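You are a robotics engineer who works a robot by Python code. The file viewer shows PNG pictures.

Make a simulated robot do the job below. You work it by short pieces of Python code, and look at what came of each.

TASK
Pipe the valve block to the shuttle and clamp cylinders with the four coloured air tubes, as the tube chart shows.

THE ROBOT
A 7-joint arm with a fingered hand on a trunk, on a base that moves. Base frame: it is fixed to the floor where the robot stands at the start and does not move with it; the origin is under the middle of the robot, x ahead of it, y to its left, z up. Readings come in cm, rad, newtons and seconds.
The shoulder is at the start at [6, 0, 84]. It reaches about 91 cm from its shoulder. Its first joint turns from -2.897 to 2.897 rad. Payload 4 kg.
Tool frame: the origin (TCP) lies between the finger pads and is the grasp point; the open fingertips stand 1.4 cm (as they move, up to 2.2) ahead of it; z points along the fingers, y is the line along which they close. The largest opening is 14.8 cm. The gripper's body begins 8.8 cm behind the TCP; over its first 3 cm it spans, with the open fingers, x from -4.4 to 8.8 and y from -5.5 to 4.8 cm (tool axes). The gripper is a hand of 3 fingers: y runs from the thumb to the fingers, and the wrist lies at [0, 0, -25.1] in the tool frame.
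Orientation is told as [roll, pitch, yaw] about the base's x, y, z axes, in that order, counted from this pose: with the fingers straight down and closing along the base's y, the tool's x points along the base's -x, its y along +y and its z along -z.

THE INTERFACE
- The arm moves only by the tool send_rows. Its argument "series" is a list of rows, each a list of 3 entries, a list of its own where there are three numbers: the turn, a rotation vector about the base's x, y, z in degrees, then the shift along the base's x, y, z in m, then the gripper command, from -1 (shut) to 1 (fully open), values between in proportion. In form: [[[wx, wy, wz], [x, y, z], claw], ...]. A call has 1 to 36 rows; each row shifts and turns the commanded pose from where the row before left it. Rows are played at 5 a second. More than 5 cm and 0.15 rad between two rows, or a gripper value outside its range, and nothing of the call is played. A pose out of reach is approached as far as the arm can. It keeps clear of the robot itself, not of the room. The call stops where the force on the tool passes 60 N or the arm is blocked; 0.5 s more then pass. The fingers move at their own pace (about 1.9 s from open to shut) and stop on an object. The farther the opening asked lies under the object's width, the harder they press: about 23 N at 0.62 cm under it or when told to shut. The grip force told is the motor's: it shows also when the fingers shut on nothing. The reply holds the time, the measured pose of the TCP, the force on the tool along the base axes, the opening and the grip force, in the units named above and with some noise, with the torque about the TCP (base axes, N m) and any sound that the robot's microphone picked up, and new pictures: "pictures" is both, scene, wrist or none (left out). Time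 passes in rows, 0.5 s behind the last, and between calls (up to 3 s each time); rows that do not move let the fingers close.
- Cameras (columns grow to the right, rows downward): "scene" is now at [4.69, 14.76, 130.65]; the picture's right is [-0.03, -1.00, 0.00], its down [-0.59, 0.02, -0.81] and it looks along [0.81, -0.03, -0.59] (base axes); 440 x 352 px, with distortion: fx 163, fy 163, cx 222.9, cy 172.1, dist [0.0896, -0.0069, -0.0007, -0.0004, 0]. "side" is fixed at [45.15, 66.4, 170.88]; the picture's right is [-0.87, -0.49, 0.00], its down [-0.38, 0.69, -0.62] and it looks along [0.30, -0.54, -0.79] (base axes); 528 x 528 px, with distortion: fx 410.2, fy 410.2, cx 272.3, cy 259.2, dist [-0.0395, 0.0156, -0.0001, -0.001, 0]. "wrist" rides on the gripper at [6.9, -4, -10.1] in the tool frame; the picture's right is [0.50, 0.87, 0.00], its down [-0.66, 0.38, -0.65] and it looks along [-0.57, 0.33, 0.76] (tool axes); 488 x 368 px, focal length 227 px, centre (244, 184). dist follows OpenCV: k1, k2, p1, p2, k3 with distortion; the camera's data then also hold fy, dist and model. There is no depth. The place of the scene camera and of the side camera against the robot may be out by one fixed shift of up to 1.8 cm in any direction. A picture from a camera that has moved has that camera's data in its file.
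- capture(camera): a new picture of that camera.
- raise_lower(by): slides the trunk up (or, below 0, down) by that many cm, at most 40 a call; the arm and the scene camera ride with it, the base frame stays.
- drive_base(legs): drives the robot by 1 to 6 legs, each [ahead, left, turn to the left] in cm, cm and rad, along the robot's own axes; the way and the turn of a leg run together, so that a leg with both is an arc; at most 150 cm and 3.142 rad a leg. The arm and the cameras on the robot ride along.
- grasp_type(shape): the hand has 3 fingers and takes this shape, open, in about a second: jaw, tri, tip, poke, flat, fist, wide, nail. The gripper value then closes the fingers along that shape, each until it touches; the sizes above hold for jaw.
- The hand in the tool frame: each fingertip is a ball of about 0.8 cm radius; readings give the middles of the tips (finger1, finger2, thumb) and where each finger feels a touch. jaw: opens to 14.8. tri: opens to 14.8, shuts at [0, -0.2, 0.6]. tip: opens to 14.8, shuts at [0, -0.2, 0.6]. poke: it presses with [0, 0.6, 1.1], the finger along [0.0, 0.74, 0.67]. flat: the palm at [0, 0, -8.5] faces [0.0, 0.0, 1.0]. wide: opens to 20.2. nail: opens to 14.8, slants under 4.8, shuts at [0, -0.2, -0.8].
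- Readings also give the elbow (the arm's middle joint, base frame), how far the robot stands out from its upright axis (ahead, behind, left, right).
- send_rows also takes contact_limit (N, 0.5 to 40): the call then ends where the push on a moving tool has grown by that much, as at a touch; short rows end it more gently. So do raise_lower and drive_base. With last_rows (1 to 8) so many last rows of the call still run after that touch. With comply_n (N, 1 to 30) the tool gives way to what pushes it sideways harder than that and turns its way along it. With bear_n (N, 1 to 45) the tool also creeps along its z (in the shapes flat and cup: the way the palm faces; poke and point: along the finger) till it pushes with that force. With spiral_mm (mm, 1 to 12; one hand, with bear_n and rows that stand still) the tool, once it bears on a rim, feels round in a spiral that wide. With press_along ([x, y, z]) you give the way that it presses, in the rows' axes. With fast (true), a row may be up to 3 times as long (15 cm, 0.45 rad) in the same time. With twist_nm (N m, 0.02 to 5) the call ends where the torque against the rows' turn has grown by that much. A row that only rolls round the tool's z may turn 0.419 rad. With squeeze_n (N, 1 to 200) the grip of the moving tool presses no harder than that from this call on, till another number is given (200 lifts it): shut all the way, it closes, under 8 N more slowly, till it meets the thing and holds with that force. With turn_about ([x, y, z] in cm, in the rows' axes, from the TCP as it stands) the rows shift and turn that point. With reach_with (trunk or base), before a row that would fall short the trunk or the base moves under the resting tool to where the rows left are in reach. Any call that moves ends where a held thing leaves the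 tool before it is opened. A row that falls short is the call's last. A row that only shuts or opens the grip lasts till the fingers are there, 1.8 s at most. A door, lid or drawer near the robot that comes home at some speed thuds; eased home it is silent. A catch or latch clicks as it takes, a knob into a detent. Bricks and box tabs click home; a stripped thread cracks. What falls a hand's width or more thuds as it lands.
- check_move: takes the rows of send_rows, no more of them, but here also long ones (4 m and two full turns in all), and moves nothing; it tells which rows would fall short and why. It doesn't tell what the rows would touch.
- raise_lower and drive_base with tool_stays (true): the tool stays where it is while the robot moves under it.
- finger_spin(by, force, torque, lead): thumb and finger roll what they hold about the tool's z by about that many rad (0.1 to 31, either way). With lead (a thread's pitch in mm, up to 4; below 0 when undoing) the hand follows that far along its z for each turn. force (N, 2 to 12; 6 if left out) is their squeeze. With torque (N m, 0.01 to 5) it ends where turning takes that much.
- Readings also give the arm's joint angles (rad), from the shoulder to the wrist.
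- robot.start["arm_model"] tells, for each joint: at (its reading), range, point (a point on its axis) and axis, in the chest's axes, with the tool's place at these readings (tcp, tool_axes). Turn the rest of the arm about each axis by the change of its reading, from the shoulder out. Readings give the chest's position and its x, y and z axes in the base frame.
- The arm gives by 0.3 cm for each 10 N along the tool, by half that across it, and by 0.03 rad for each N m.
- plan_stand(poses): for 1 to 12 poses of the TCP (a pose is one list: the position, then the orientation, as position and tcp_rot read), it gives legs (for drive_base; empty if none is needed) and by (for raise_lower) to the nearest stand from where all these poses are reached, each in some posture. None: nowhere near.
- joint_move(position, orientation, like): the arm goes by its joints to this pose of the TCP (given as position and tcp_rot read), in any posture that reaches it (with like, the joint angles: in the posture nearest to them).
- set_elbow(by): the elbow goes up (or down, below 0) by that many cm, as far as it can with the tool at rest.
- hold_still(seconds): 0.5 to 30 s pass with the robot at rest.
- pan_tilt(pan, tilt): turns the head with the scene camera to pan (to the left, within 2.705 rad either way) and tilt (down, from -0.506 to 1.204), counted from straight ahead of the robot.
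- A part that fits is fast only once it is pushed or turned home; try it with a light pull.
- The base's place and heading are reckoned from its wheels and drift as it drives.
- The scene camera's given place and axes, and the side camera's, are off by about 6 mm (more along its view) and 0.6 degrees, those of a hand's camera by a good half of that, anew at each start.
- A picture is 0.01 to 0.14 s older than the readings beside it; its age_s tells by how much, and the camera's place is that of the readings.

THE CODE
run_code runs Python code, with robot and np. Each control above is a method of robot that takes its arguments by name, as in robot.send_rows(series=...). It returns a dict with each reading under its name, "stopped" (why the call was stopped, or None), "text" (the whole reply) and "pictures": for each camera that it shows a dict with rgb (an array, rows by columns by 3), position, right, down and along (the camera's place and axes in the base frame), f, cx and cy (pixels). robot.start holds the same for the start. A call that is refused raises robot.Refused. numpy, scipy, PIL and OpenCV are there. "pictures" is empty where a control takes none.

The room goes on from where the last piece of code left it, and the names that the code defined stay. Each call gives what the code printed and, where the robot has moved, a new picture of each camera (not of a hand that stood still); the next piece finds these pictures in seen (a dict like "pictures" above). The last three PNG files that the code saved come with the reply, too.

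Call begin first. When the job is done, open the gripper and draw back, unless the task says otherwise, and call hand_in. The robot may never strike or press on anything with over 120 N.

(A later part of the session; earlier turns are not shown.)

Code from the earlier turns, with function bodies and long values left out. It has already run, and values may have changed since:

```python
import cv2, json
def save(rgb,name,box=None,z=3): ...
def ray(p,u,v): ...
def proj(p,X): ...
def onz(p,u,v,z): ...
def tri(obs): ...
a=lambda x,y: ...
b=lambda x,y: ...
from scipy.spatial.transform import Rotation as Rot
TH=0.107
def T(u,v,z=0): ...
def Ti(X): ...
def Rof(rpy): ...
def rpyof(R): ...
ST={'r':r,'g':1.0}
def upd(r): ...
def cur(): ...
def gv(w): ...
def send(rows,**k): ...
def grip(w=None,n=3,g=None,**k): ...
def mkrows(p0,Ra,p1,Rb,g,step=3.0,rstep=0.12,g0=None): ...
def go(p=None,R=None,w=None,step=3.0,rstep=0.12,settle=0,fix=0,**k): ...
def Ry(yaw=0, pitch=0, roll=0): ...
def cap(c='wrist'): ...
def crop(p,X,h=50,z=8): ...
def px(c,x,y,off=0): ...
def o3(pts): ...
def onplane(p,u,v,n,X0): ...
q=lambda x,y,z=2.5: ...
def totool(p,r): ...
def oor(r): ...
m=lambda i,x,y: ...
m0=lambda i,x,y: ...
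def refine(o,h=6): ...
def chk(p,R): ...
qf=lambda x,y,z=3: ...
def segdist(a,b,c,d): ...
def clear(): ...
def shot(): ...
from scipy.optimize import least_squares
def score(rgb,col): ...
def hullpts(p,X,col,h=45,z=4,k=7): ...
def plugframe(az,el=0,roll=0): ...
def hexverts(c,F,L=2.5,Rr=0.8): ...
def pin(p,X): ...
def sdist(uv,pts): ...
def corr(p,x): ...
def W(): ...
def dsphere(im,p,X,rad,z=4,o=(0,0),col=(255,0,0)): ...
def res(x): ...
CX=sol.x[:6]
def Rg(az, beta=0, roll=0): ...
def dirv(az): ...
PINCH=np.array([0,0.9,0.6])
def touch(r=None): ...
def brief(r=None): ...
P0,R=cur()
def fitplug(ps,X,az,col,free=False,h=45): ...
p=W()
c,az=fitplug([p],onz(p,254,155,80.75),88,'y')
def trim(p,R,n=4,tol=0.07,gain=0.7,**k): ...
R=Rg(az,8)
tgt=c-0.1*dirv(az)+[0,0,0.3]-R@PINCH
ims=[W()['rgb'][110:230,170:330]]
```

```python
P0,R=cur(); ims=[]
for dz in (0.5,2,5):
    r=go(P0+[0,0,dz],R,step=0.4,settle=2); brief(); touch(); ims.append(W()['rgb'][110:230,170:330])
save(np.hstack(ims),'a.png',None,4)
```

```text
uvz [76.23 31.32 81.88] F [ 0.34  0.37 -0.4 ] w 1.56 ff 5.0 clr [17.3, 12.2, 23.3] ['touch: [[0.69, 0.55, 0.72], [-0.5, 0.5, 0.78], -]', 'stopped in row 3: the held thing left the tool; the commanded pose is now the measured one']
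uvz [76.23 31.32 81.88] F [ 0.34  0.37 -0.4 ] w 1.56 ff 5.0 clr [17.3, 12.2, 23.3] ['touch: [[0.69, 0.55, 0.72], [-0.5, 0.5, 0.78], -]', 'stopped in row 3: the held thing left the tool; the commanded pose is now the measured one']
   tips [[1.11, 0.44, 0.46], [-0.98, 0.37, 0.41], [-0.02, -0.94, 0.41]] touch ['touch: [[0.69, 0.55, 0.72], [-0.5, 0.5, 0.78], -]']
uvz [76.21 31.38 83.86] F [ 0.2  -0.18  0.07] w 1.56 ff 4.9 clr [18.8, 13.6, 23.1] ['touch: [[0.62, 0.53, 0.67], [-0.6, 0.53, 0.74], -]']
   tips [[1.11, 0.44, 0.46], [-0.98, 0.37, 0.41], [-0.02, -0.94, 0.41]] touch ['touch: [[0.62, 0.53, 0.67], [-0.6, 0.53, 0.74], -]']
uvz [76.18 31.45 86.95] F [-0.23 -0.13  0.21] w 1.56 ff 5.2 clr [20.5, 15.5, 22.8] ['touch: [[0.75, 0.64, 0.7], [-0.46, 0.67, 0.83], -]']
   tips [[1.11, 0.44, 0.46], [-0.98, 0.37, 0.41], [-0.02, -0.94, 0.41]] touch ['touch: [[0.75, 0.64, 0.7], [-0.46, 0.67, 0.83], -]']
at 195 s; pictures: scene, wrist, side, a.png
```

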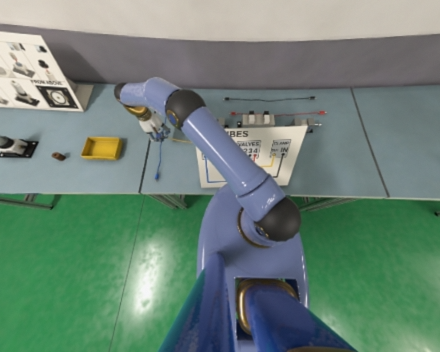

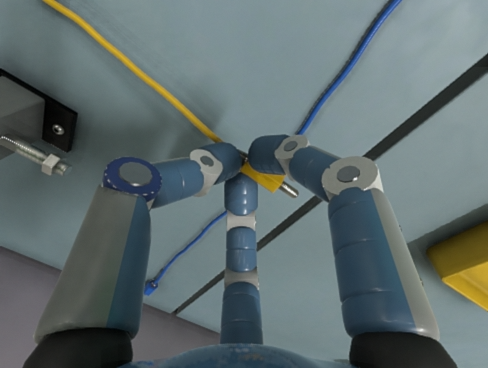

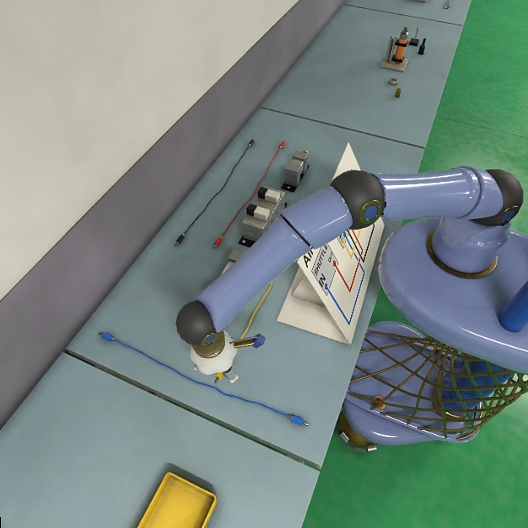

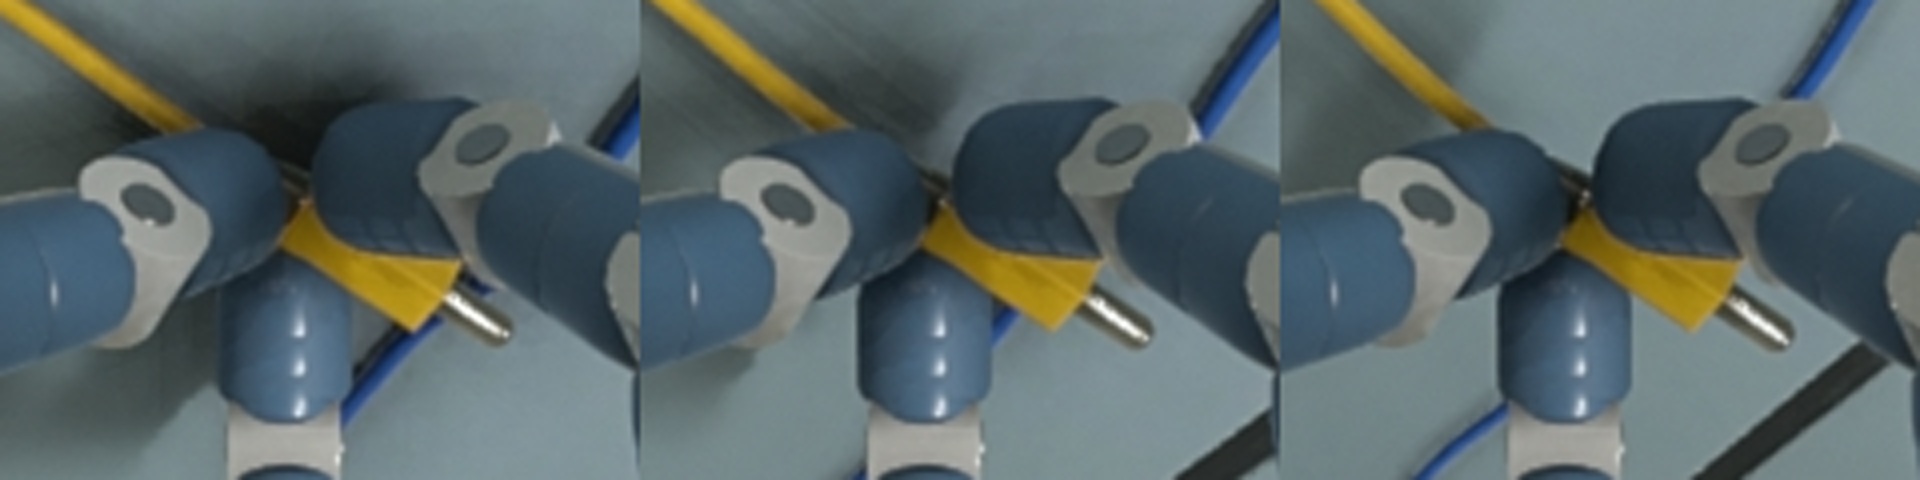

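```python
def Wn(n=3):
    ps=[shot() for i in range(n)]; d=dict(ps[0]); d['rgb']=np.mean([p['rgb'] for p in ps],0).round().astype(np.uint8)
    for k in('position','right','down','along'): d[k]=np.mean([p[k] for p in ps],0)
    return corr(d,CX)
al=np.array([-0.5655,0.3267,0.7573]);rt=np.array([0.5,0.866,0.]);dn=np.cross(al,rt)
CN=dict(position=np.array([6.87,-3.97,-10.1]),right=rt,down=dn,along=al,f=226.8,cx=244.,cy=184.)
acc=[]
for i in range(6):
    r=upd(robot.hold_still(seconds=0.5)); p=shot(); acc.append(totool(p,r)['position'])
print(np.mean(acc,0),np.std(acc,0),dn)
CN['position']=np.mean(acc,0); CT=corr(CN,CX)
def drawplug(im,p,c,F,z,o,col=(255,0,255),L=2.4,Rr=0.77,SL=1.42,SR=0.24):
    f=lambda X:np.round(((pin(p,X)-o+.5)*z-.5)*8).astype(np.int32)
    V=hexverts(c,F,L,Rr); uv=f(V)
    for i in range(6):
        for a_,b_ in((i,(i+1)%6),(6+i,6+(i+1)%6),(i,i+6)): cv2.line(im,tuple(uv[a_]),tuple(uv[b_]),col,1,cv2.LINE_AA,3)
    uv=f(np.array([c,c+F[:,0]*(L/2+SL)])); cv2.line(im,tuple(uv[0]),tuple(uv[1]),(0,255,0),1,cv2.LINE_AA,3)
    dsphere(im,p,c+F[:,0]*(L/2+SL-SR),SR,z,o,(0,255,0))
def zoom(rgb,box,z): return cv2.resize(np.ascontiguousarray(rgb[box[1]:box[3],box[0]:box[2]]),None,fx=z,fy=z,interpolation=cv2.INTER_CUBIC)
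p=Wn(); box=(220,135,320,215); im=zoom(p['rgb'],box,10); im0=im.copy()
drawplug(im,CT,np.array([0.05,1.05,0.75]),plugframe(np.pi/2,np.radians(-8),0),10,box[:2])
save(np.hstack([im0,im]),'a.png',None,1)
```

```text
[  6.72  -4.12 -10.22] [0. 0. 0.] [-0.66  0.38 -0.65]
at 198 s; pictures: scene, wrist, side, a.png
```

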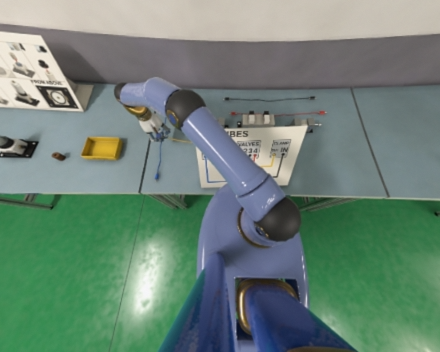

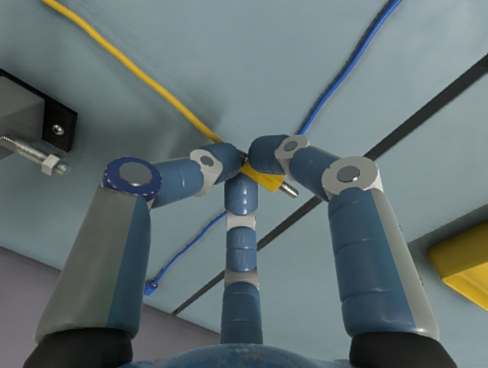

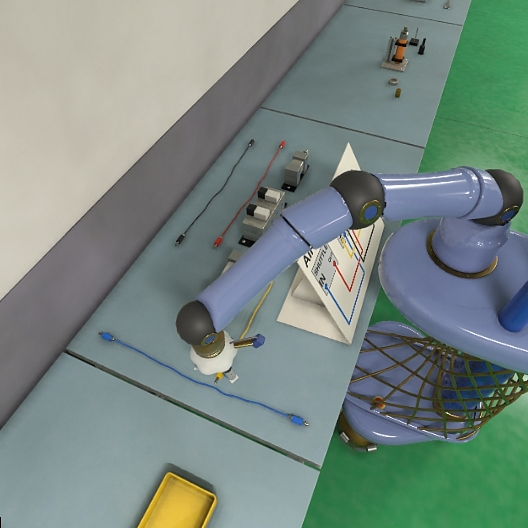

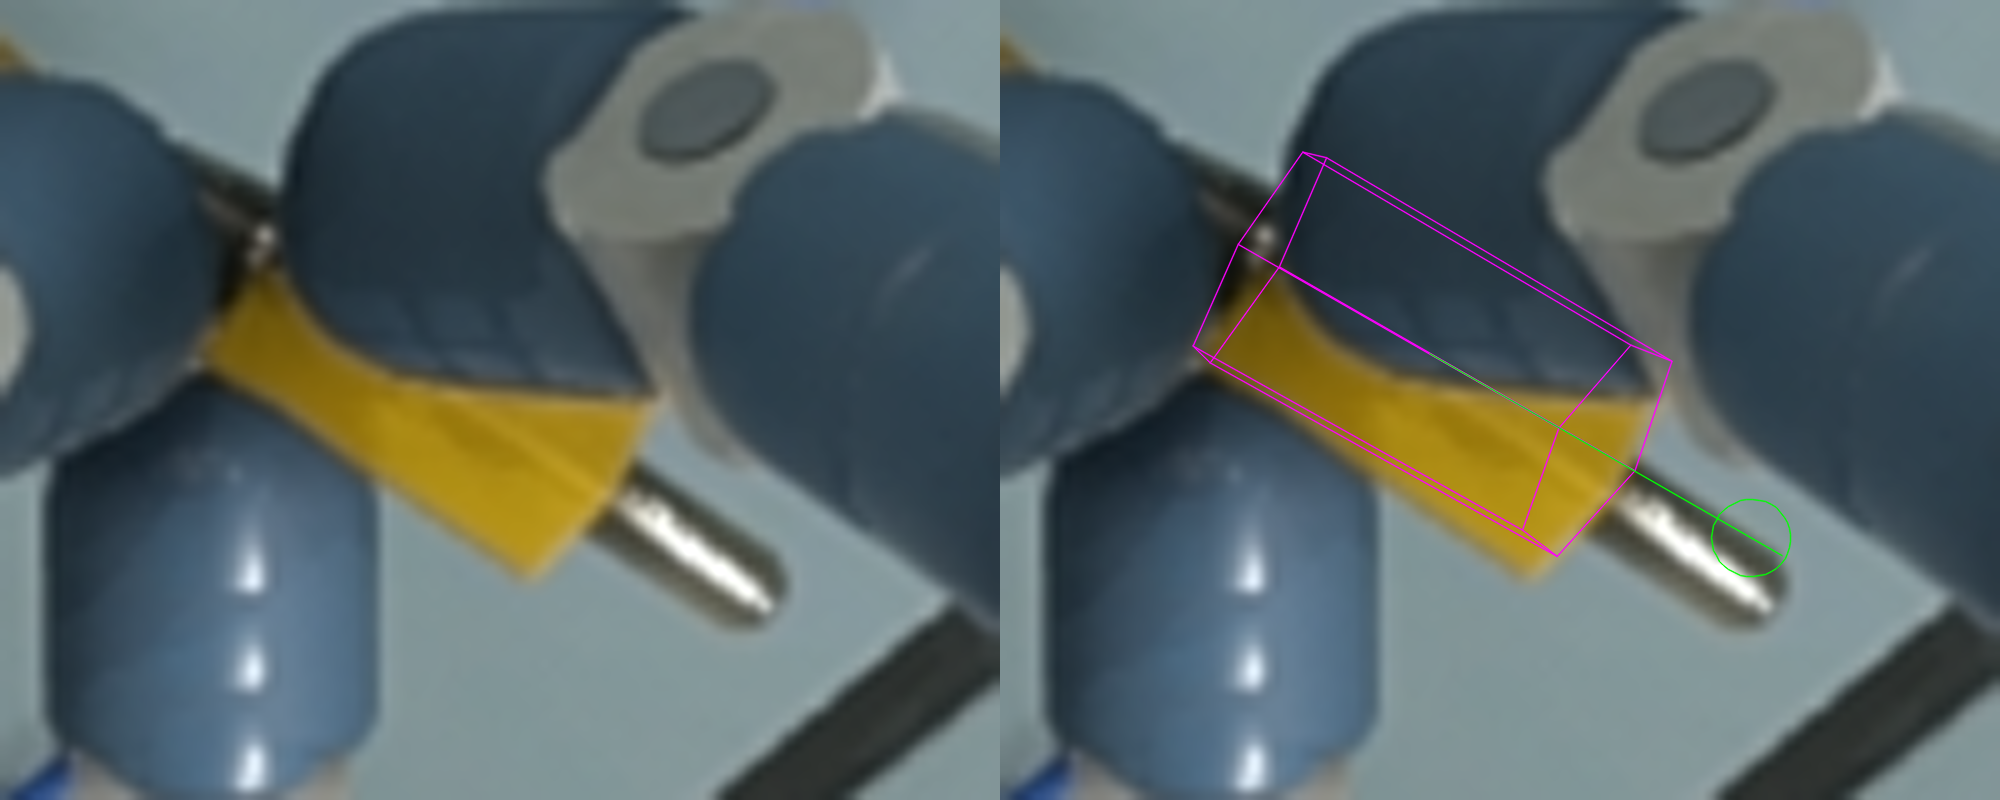

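```python
CN['position']=np.array([6.928,-4.0,-10.1]); CT=corr(CN,CX)
BN=np.stack([CN['right'],CN['down'],CN['along']],1)
def campose():
    p=shot(); B=np.stack([p['right'],p['down'],p['along']],1); R=Rot.from_matrix(B@BN.T).as_matrix()
    return p['position']-R@CN['position'],R
P0,R=cur()
r=go(T(76,26,84),Rg(90,12),settle=2); brief(); print(Ti(campose()[0]))
r=go(T(76,26,81.7),step=0.25,contact_limit=2,settle=2); brief(); touch(); print(Ti(campose()[0]))
r=grip(3.0,n=4); brief(); print(Ti(campose()[0]))
r=go(T(76,26,85),settle=2); brief(); print(Ti(campose()[0]))
r=go(T(75,25.5,85.5),Rg(90),w=5,settle=3); brief(); print(Ti(campose()[0]))
p=W(); save(p['rgb'],'a.png',(144,90,344,240),4)
c,az=fitplug([p],T(76,27,80.75),90,'y')
```

```text
uvz [76.17 25.86 84.07] F [-0.26 -0.24 -0.35] w 1.56 ff 5.2 clr [21.2, 13.2, 19.5] ['touch: [[0.67, 0.58, 0.76], [-0.5, 0.62, 0.75], -]']
[76.15 25.97 84.04]
uvz [75.92 26.02 81.94] F [-0.02 -0.2   1.4 ] w 1.44 ff 0.1 clr [20.0, 12.1, 20.0] ['touch: [[0.69, 0.88, 0.95], [-0.67, 0.81, 0.9], -]', 'stopped in row 11: the force on the tool changed by as much as was asked; the commanded pose now lies on the r']
uvz [75.92 26.02 81.94] F [-0.02 -0.2   1.4 ] w 1.44 ff 0.1 clr [20.0, 12.1, 20.0] ['touch: [[0.69, 0.88, 0.95], [-0.67, 0.81, 0.9], -]', 'stopped in row 11: the force on the tool changed by as much as was asked; the commanded pose now lies on the r']
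   tips [[1.24, 0.74, 0.57], [-1.36, 0.67, 0.54], [-0.04, -1.43, 0.58]] touch ['touch: [[0.69, 0.88, 0.95], [-0.67, 0.81, 0.9], -]']
[76.06 26.06 81.88]
uvz [75.93 26.04 81.97] F [0.04 0.14 0.25] w 3.01 ff 0.1 clr [20.0, 12.1, 19.9] []
[76.06 26.08 81.92]
uvz [76.09 26.11 84.97] F [-0.08 -0.24  0.39] w 3.01 ff 0.0 clr [21.8, 14.0, 19.5] []
[76.09 26.14 84.93]
uvz [75.06 25.57 85.44] F [-0.17  0.17  0.18] w 4.98 ff 0.0 clr [25.0, 13.0, 15.1] []
[75.04 25.46 85.37]
plug [75.89 27.13 80.75] az 94.1 el 0.0 roll -3.2 rms 0.55
at 206 s; pictures: scene, wrist, side, a.png
```

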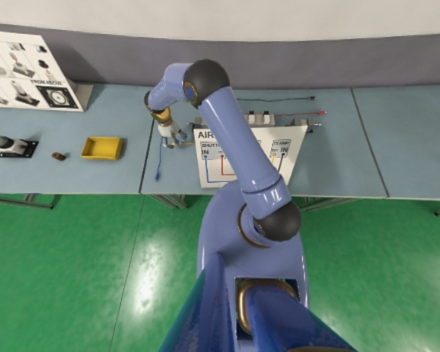

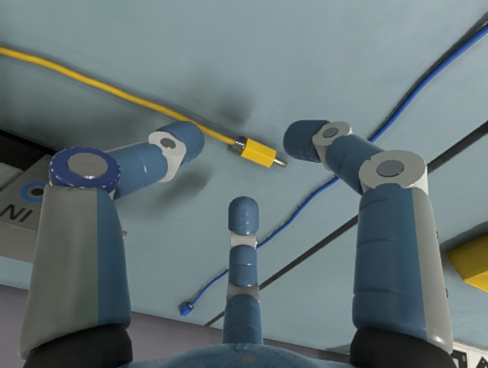

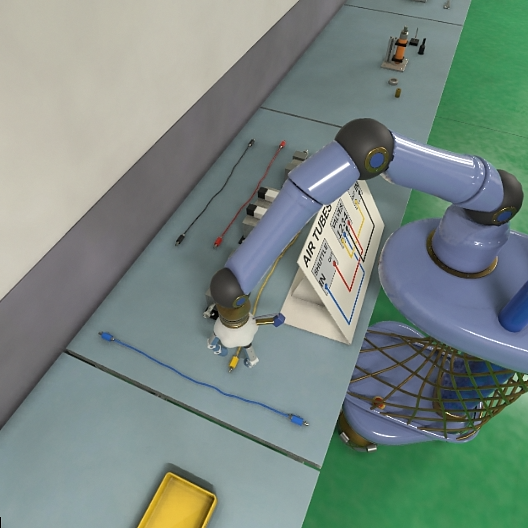

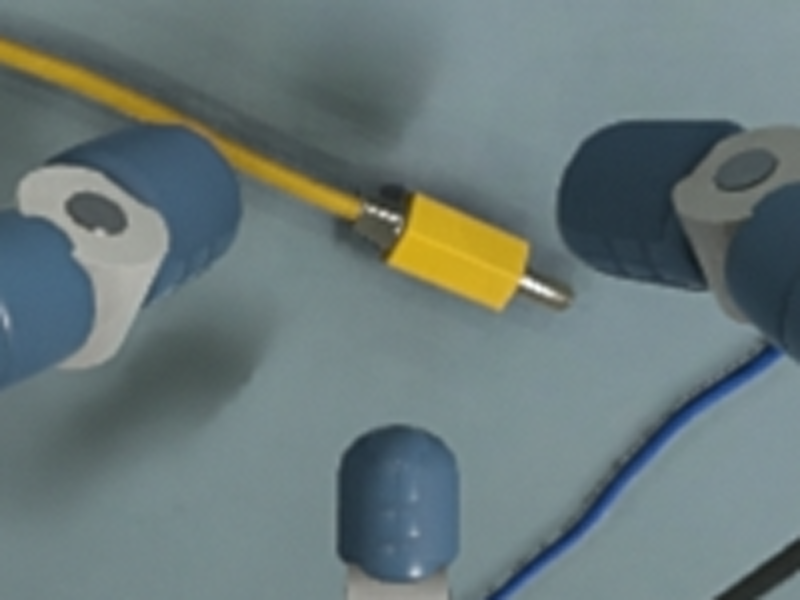

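```python
def trimc(p,R,n=3,tol=0.06,gain=0.85,**k):
    for i in range(n):
        P0,Ra=campose(); e=p-P0; rv=Rot.from_matrix(R@Ra.T).as_rotvec()
        if np.linalg.norm(e)<tol and np.linalg.norm(rv)<0.008: break
        r=send([[np.degrees(rv)*gain,e*gain/100,ST['g']],[[0,0,0],[0,0,0],ST['g']]],**k)
    return ST['r']
def goc(p,R,w=None,step=3.0,rstep=0.12,settle=1,**k):
    P0,Ra=campose(); g=ST['g'] if w is None else gv(w)
    rows=mkrows(P0,Ra,p,R,g,step,rstep)+[[[0,0,0],[0,0,0],g]]*settle
    while rows:
        r=send(rows[:36],**k); rows=rows[36:]
        if r['stopped'] or oor(r): brief(r); return r
    return r
def sm(): return shot()['rgb'][110:230,170:330]
def sheet(ims,n=3,z=4,name='a.png'):
    ims=list(ims)+[ims[0]*0]*((-len(ims))%n)
    save(np.vstack([np.hstack(ims[i:i+n]) for i in range(0,len(ims),n)]),name,None,z)
pp=c-0.5*dirv(az); pp[2]=80.95
R1=Rg(az+20,0); t1=pp-R1@PINCH
R=Rg(az,0); tgt=pp-R@PINCH
r=goc(t1+[0,0,2],R1,w=3.4,settle=2); trimc(t1+[0,0,2],R1); 
r=goc(t1,R1,step=0.25,contact_limit=2.5,settle=2); brief(); ims=[sm()]
r=goc(tgt,R,step=0.2,rstep=0.05,settle=2); trimc(tgt,R); brief(); print(Ti(tgt),Ti(campose()[0])); ims.append(sm())
for w in (2.3,1.8,1.45):
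    r=grip(w,n=3); brief(); touch(); ims.append(sm())
sheet(ims)
```

```text
uvz [76.3  25.82 81.45] F [ 0.11 -0.44  0.47] w 3.51 ff 0.0 clr [21.4, 10.5, 16.1] []
uvz [75.94 25.7  81.58] F [-0.25 -0.06  0.1 ] w 3.51 ff 0.1 clr [22.4, 10.6, 15.6] []
[75.99 25.74 81.55] [75.98 25.77 81.53]
uvz [76.   25.69 81.56] F [-0.16  0.35  0.99] w 2.26 ff 0.1 clr [22.1, 10.6, 15.6] ['touch: [-, -, [0.14, -2.66, 1.62]]']
   tips [[1.87, 1.16, 0.61], [-1.79, 1.26, 0.67], [-0.02, -2.36, 0.81]] touch ['touch: [-, -, [0.14, -2.66, 1.62]]']
uvz [76.04 25.65 81.83] F [-0.37  0.01  2.46] w 1.69 ff 1.3 clr [22.1, 10.7, 15.6] ['touch: [[0.82, 0.46, 0.74], [-0.6, 0.62, 0.65], [0.21, -0.65, 0.83]]']
   tips [[1.36, 0.57, 0.51], [-1.16, 0.4, 0.43], [-0.05, -1.18, 0.4]] touch ['touch: [[0.82, 0.46, 0.74], [-0.6, 0.62, 0.65], [0.21, -0.65, 0.83]]']
uvz [75.96 25.69 81.75] F [-0.34 -0.46  4.76] w 1.32 ff 1.0 clr [22.3, 10.8, 15.6] ['touch: [[0.77, 0.46, 0.74], [-0.59, 0.56, 0.79], [0.2, -0.61, 0.89]]']
   tips [[1.36, 0.57, 0.51], [-1.16, 0.48, 0.57], [-0.02, -1.22, 0.54]] touch ['touch: [[0.77, 0.46, 0.74], [-0.59, 0.56, 0.79], [0.2, -0.61, 0.89]]']
at 217 s; pictures: scene, wrist, side, a.png
```

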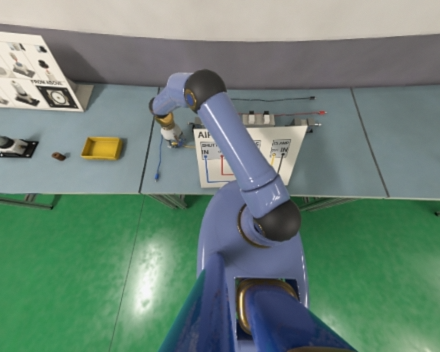

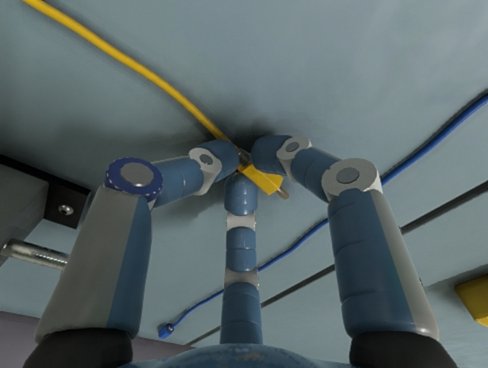

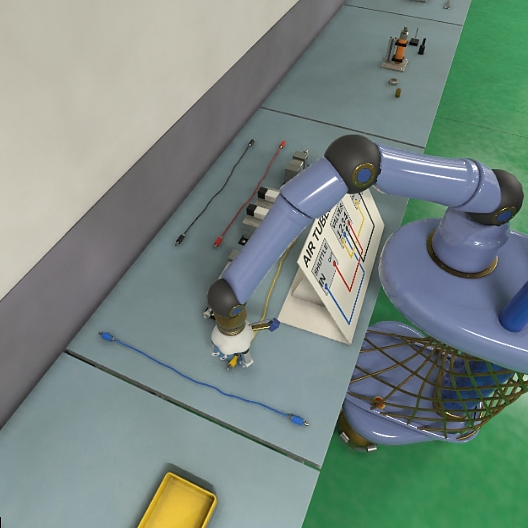

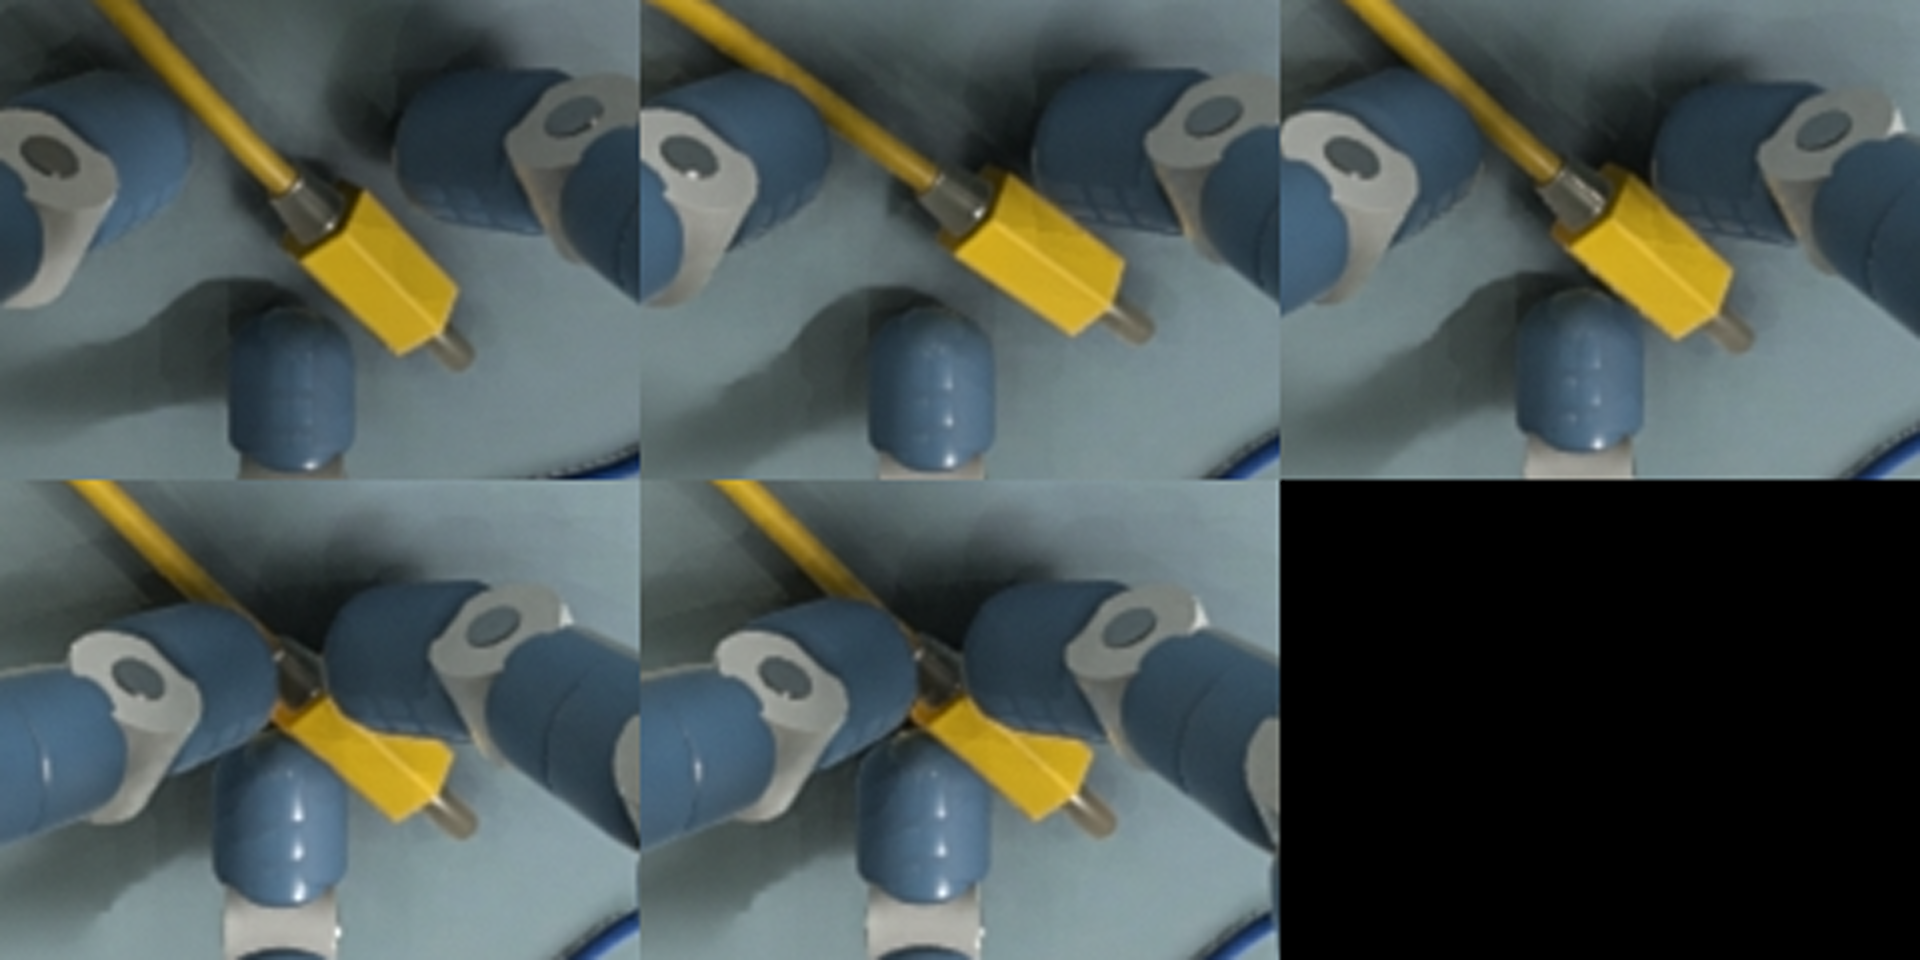

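```python
P0,R=campose(); ims=[]
for dz in (0.5,2,4.5):
    r=goc(P0+[0,0,dz],R,step=0.4,settle=2); brief(); touch(); ims.append(sm())
sheet(ims)
p=Wn(); im=zoom(p['rgb'],box,10); im0=im.copy()
drawplug(im,CT,np.array([-0.05,1.15,0.85]),plugframe(np.pi/2+np.radians(14),np.radians(0),0),10,box[:2])
save(np.hstack([im0,im]),'b.png',None,1)
```

```text
uvz [76.02 25.76 82.13] F [0.2  0.12 0.07] w 1.49 ff 0.0 clr [22.5, 11.0, 15.7] ['stopped in row 4: the held thing left the tool; the commanded pose is now the measured one']
uvz [76.02 25.76 82.13] F [0.2  0.12 0.07] w 1.49 ff 0.0 clr [22.5, 11.0, 15.7] ['stopped in row 4: the held thing left the tool; the commanded pose is now the measured one']
   tips [[1.31, 0.77, 0.6], [-1.3, 0.69, 0.58], [-0.08, -1.66, 0.64]] touch []
uvz [75.88 25.57 83.78] F [ 0.4   0.26 -0.07] w 1.44 ff 0.1 clr [23.6, 11.9, 15.5] []
   tips [[1.31, 0.77, 0.6], [-1.3, 0.69, 0.58], [-0.08, -1.66, 0.64]] touch []
uvz [75.89 25.48 86.19] F [-0.19 -0.2   0.24] w 1.44 ff 0.0 clr [25.0, 13.5, 15.4] []
   tips [[1.31, 0.77, 0.6], [-1.3, 0.69, 0.58], [-0.08, -1.66, 0.64]] touch []
at 222 s; pictures: scene, wrist, side, a.png, b.png
```

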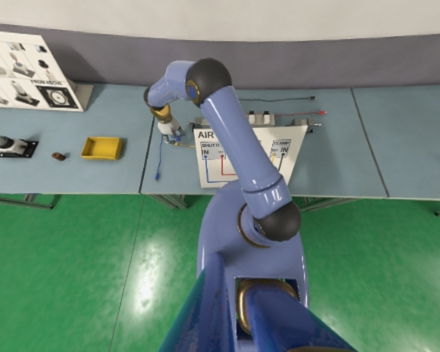

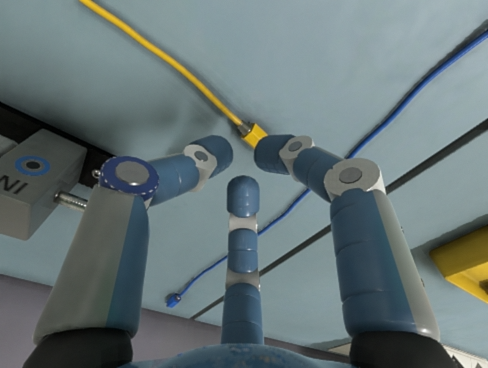

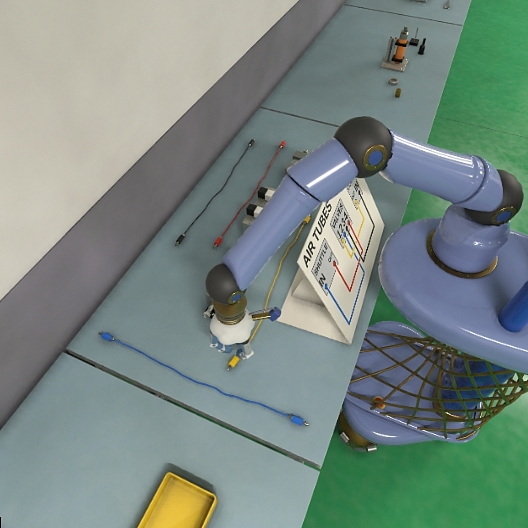

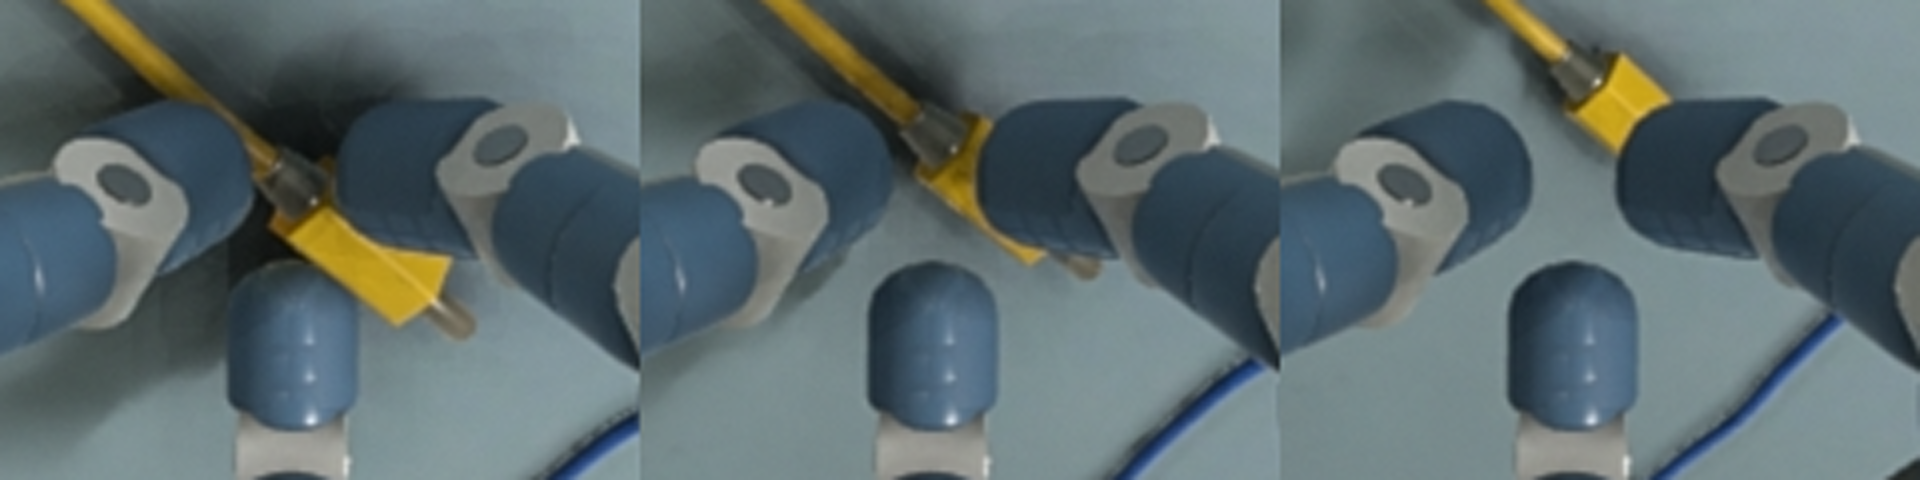

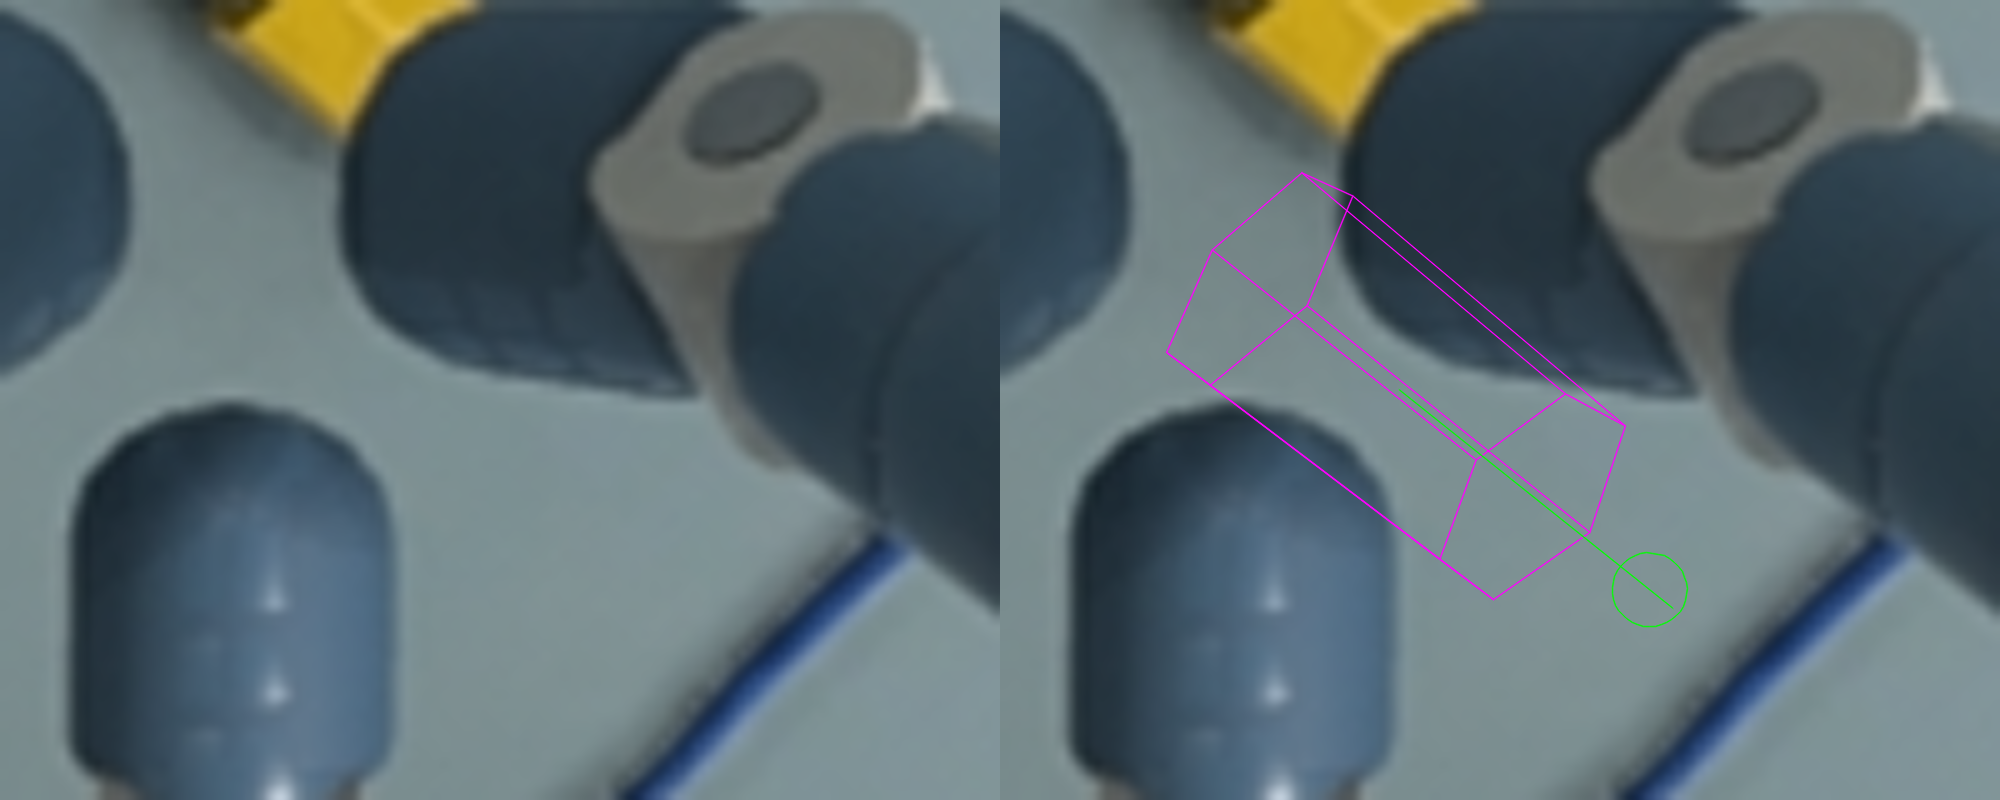

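```python
r=goc(T(78,24,93),Rg(0),w=0.8,rstep=0.14)
r=goc(T(79,-17,93),Rg(0),step=4); brief()
if ST['r']['elbow'][2]<130: upd(robot.set_elbow(by=15))
r=goc(T(80,-17,84.85),Rg(0),step=1.5,settle=2); brief()
def probe(beta,v=-17):
    R=Rg(0,beta); pn=np.array([0,0.6,0.6])
    goc(T(80.6,v,84.3)-R@pn,R,step=1,rstep=0.06,settle=2,contact_limit=4); brief()
    r=send([[[0,0,0],dirv(0)*0.001,ST['g']]]*36,contact_limit=2); brief(); touch()
    P0,Ra=campose(); print('beta',beta,'pinch at',Ti(P0+Ra@pn))
    for t in r.get('touch',[]) if not isinstance(r.get('touch'),str) else []:
        try: print('   touch world',Ti(P0+Ra@np.array(t,float)))
        except Exception as e: pass
    p=W()
    send([[[0,0,0],-dirv(0)*0.005,ST['g']]]*2)
    return p
pa=probe(0); print(ST['r'].get('touch'))
pb=probe(8)
save(np.hstack([pa['rgb'],pb['rgb']]),'a.png',None,2)
```

```text
uvz [ 79.06 -16.95  93.05] F [ 0.47 -0.35 -1.3 ] w 0.87 ff 0.1 clr [31.4, 16.2, 10.8] []
uvz [ 80.04 -16.6   84.84] F [ 0.26 -0.07  0.02] w 0.87 ff 0.0 clr [28.0, 12.0, 11.9] []
uvz [ 80.01 -16.85  84.78] F [ 0.01  0.15 -0.23] w 0.87 ff 0.1 clr [28.0, 11.9, 11.8] []
uvz [ 81.41 -16.88  84.74] F [-2.48  0.37  0.2 ] w 0.88 ff 0.0 clr [27.5, 12.8, 13.2] ['touch: [[3.82, 3.05, -3.92], [-3.8, 3.05, -3.92], -]', 'stopped in row 19: the force on the tool changed by as much as was asked; the commanded pose now lies on the r']
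   tips [[1.11, 0.58, 0.59], [-1.0, 0.52, 0.65], [-0.05, -1.1, 0.65]] touch ['touch: [[3.82, 3.05, -3.92], [-3.8, 3.05, -3.92], -]']
beta 0 pinch at [ 82.01 -16.85  84.33]
   touch world [ 84.46 -13.03  88.85]
   touch world [ 84.45 -20.65  88.85]
None
uvz [ 80.16 -16.97  85.  ] F [-0.49  0.48  0.24] w 0.8 ff 0.0 clr [26.6, 14.3, 14.8] []
uvz [ 80.69 -16.95  84.95] F [-2.12  0.83  0.8 ] w 0.94 ff 0.0 clr [26.1, 14.6, 15.2] ['touch: [[3.64, 3.17, -4.91], [-3.64, 3.03, -4.87], -]', 'stopped in row 11: the force on the tool changed by as much as was asked; the commanded pose now lies on the r']
   tips [[1.06, 0.5, 0.47], [-0.99, 0.56, 0.58], [-0.05, -1.1, 0.65]] touch ['touch: [[3.64, 3.17, -4.91], [-3.64, 3.03, -4.87], -]']
beta 8 pinch at [ 81.34 -16.95  84.35]
   touch world [ 84.65 -13.32  89.46]
   touch world [ 84.49 -20.6   89.44]
at 240 s; pictures: scene, wrist, side, a.png
```

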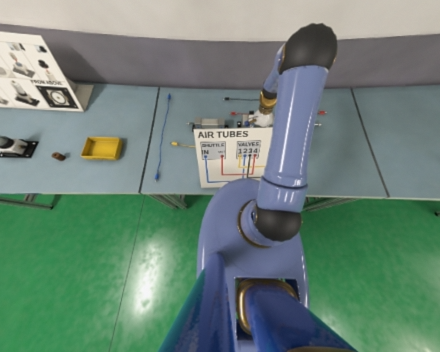

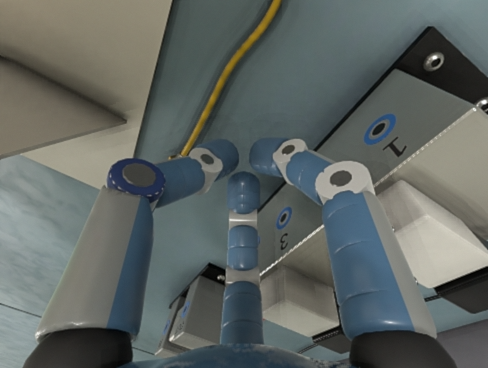

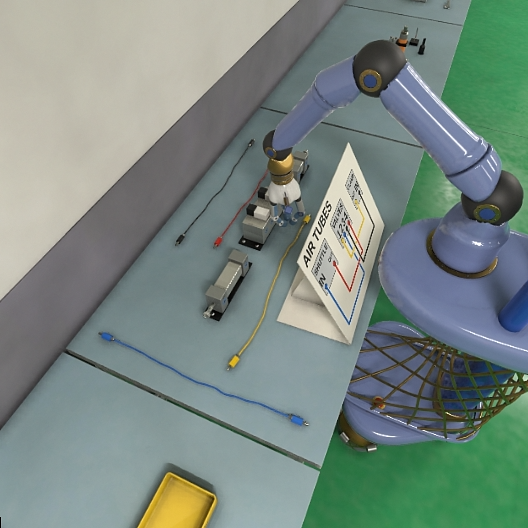

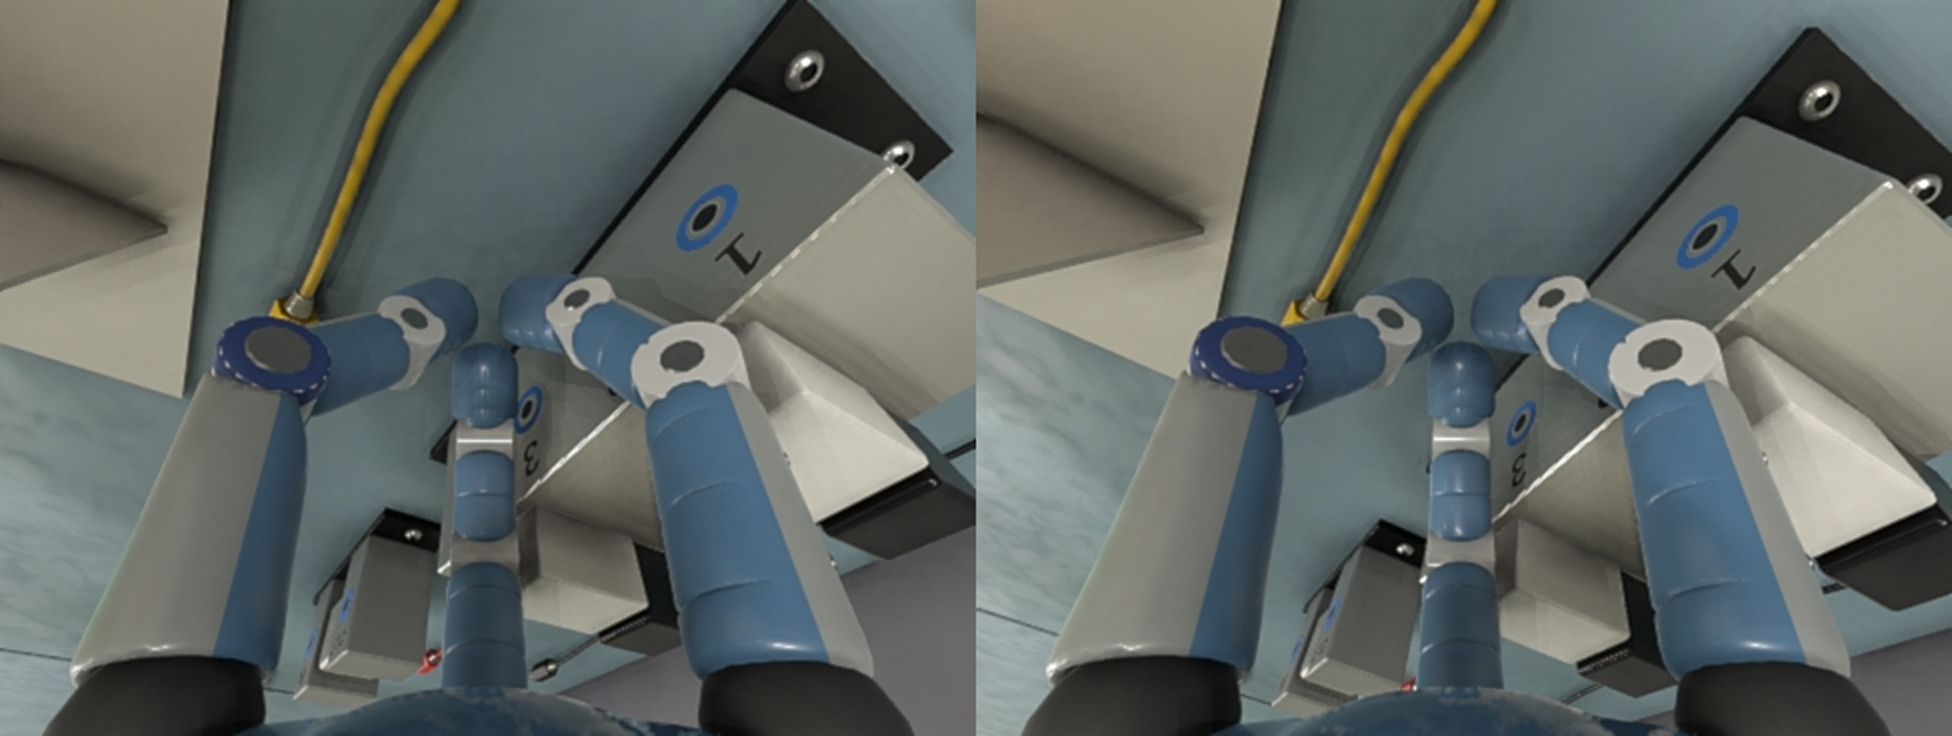

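```python
G={'Q':np.eye(3)}
def setQ(deg):
    G['Q']=Q=Rot.from_euler('z',np.radians(deg)).as_matrix()
    d=corr(CN,CX)
    for k in('position','right','down','along'): d[k]=Q.T@d[k]
    G['CT']=d
def cur(): r=ST['r']; return np.array(r['position'],float),Rof(r['tcp_rot'])@G['Q']
def campose():
    p=shot(); B=np.stack([p['right'],p['down'],p['along']],1); R=Rot.from_matrix(B@BN.T).as_matrix()
    return p['position']-R@CN['position'],R@G['Q']
import re,ast
def tips(r=None): r=r or ST['r']; return np.array(r['fingertips'])@G['Q']
def touches(r=None):
    r=r or ST['r']; l=[l for l in r['text'].split('\n') if l.startswith('touch')]
    if not l: return [None]*3
    t=ast.literal_eval(re.sub(r'-(?=[,\]])','None',l[0][6:].strip()))
    return [None if x is None else np.array(x).reshape(-1,3)[0]@G['Q'] for x in t]
def touch(r=None): print('   tips',np.round(tips(r),2).tolist(),'touch',[None if t is None else np.round(t,2).tolist() for t in touches(r)])
def brief(r=None):
    r=r or ST['r']
    ex=[l for l in r['text'].split('\n') if l.split(':')[0] not in('clock','position','tcp_rot','force','mean force','wrist_torque','grip_width','finger_force','shape','fingertips','joint angles','elbow','trunk travel left (down, up)','robot x, y, heading','stands out','chest position','chest axes','head pan, tilt',"joints allow a turn about the tool's z of",'touch')]
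    print('uvz',Ti(r['position']),'F',Ti(r.get('mean force',r['force'])),'w',r['grip_width'],'ff',r['finger_force'],'clr',min(float(c) for c in clear()),[e[:70] for e in ex])
setQ(0)
r=goc(T(78.5,-17,88),Rg(0),step=1.5,w=2)
r=goc(T(78,-14,92),Rg(0),step=1.5)
setQ(120)
r=goc(T(78,-14,92),Rg(-90),w=3); brief()
r=goc(T(77,-15.5,86),Rg(-90),w=5,step=1.5,settle=3,contact_limit=5); brief(); touch()
p=W(); save(p['rgb'],'a.png',None,2)
```

```text
uvz [ 77.91 -13.82  92.07] F [-0.27  0.33  0.8 ] w 3.05 ff 0.0 clr 9.9 []
uvz [ 77.09 -15.5   86.05] F [ 0.03 -0.19 -0.24] w 5.07 ff 0.1 clr 9.0 []
   tips [[-0.07, -3.22, 0.52], [2.92, 1.65, 0.63], [-2.91, 1.61, 0.58]] touch [None, None, None]
at 247 s; pictures: scene, wrist, side, a.png
```

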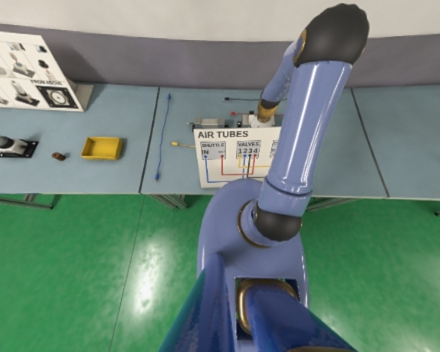

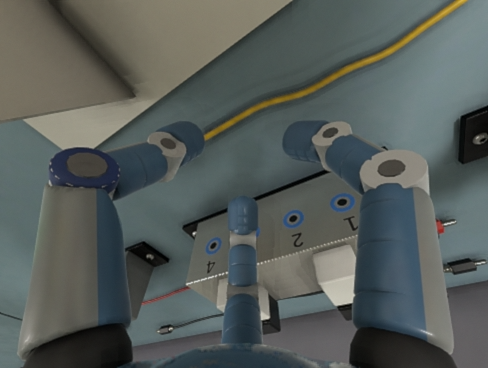

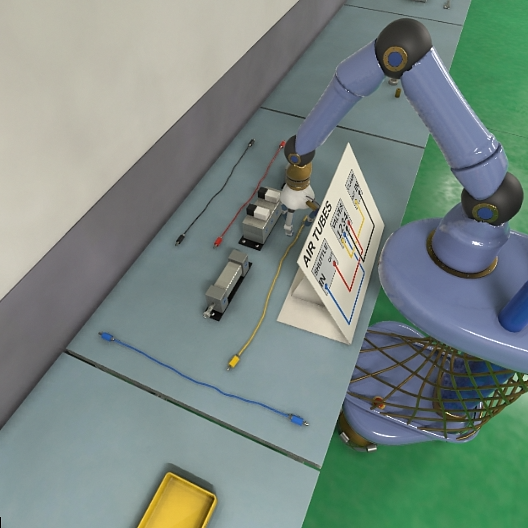

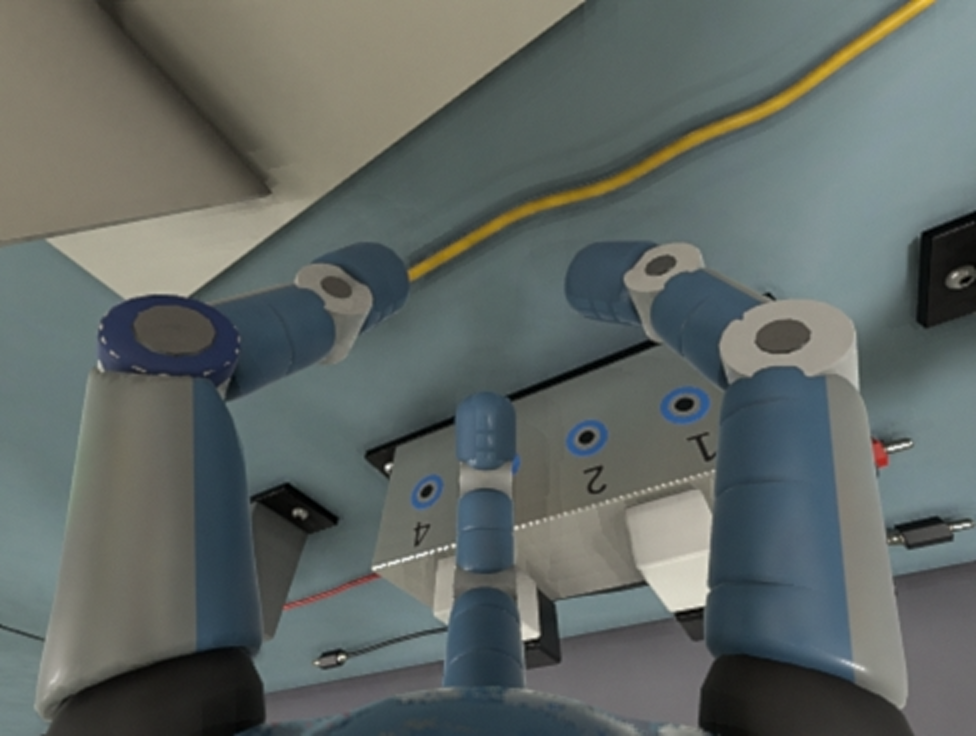

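```python
r=goc(T(76.5,-20,84),Rg(-90),w=5,step=1,settle=3,contact_limit=5); brief()
p=W(); save(p['rgb'],'a.png',(144,90,344,240),4)
def findcol(p,col,box=(190,100,300,200)):
    sc=cv2.GaussianBlur(score(p['rgb'],col),(0,0),4)[box[1]:box[3],box[0]:box[2]]
    i=np.unravel_index(sc.argmax(),sc.shape); return onz(p,i[1]+box[0],i[0]+box[1],80.75)
c,az=fitplug([p],findcol(p,'y'),-90,'y')
```

```text
uvz [ 76.68 -19.87  83.97] F [ 0.29 -0.07 -0.03] w 5.07 ff 0.0 clr 8.3 []
plug [ 75.88 -22.76  80.75] az -94.0 el 0.0 roll 2.7 rms 0.84
at 250 s; pictures: scene, wrist, side, a.png
```

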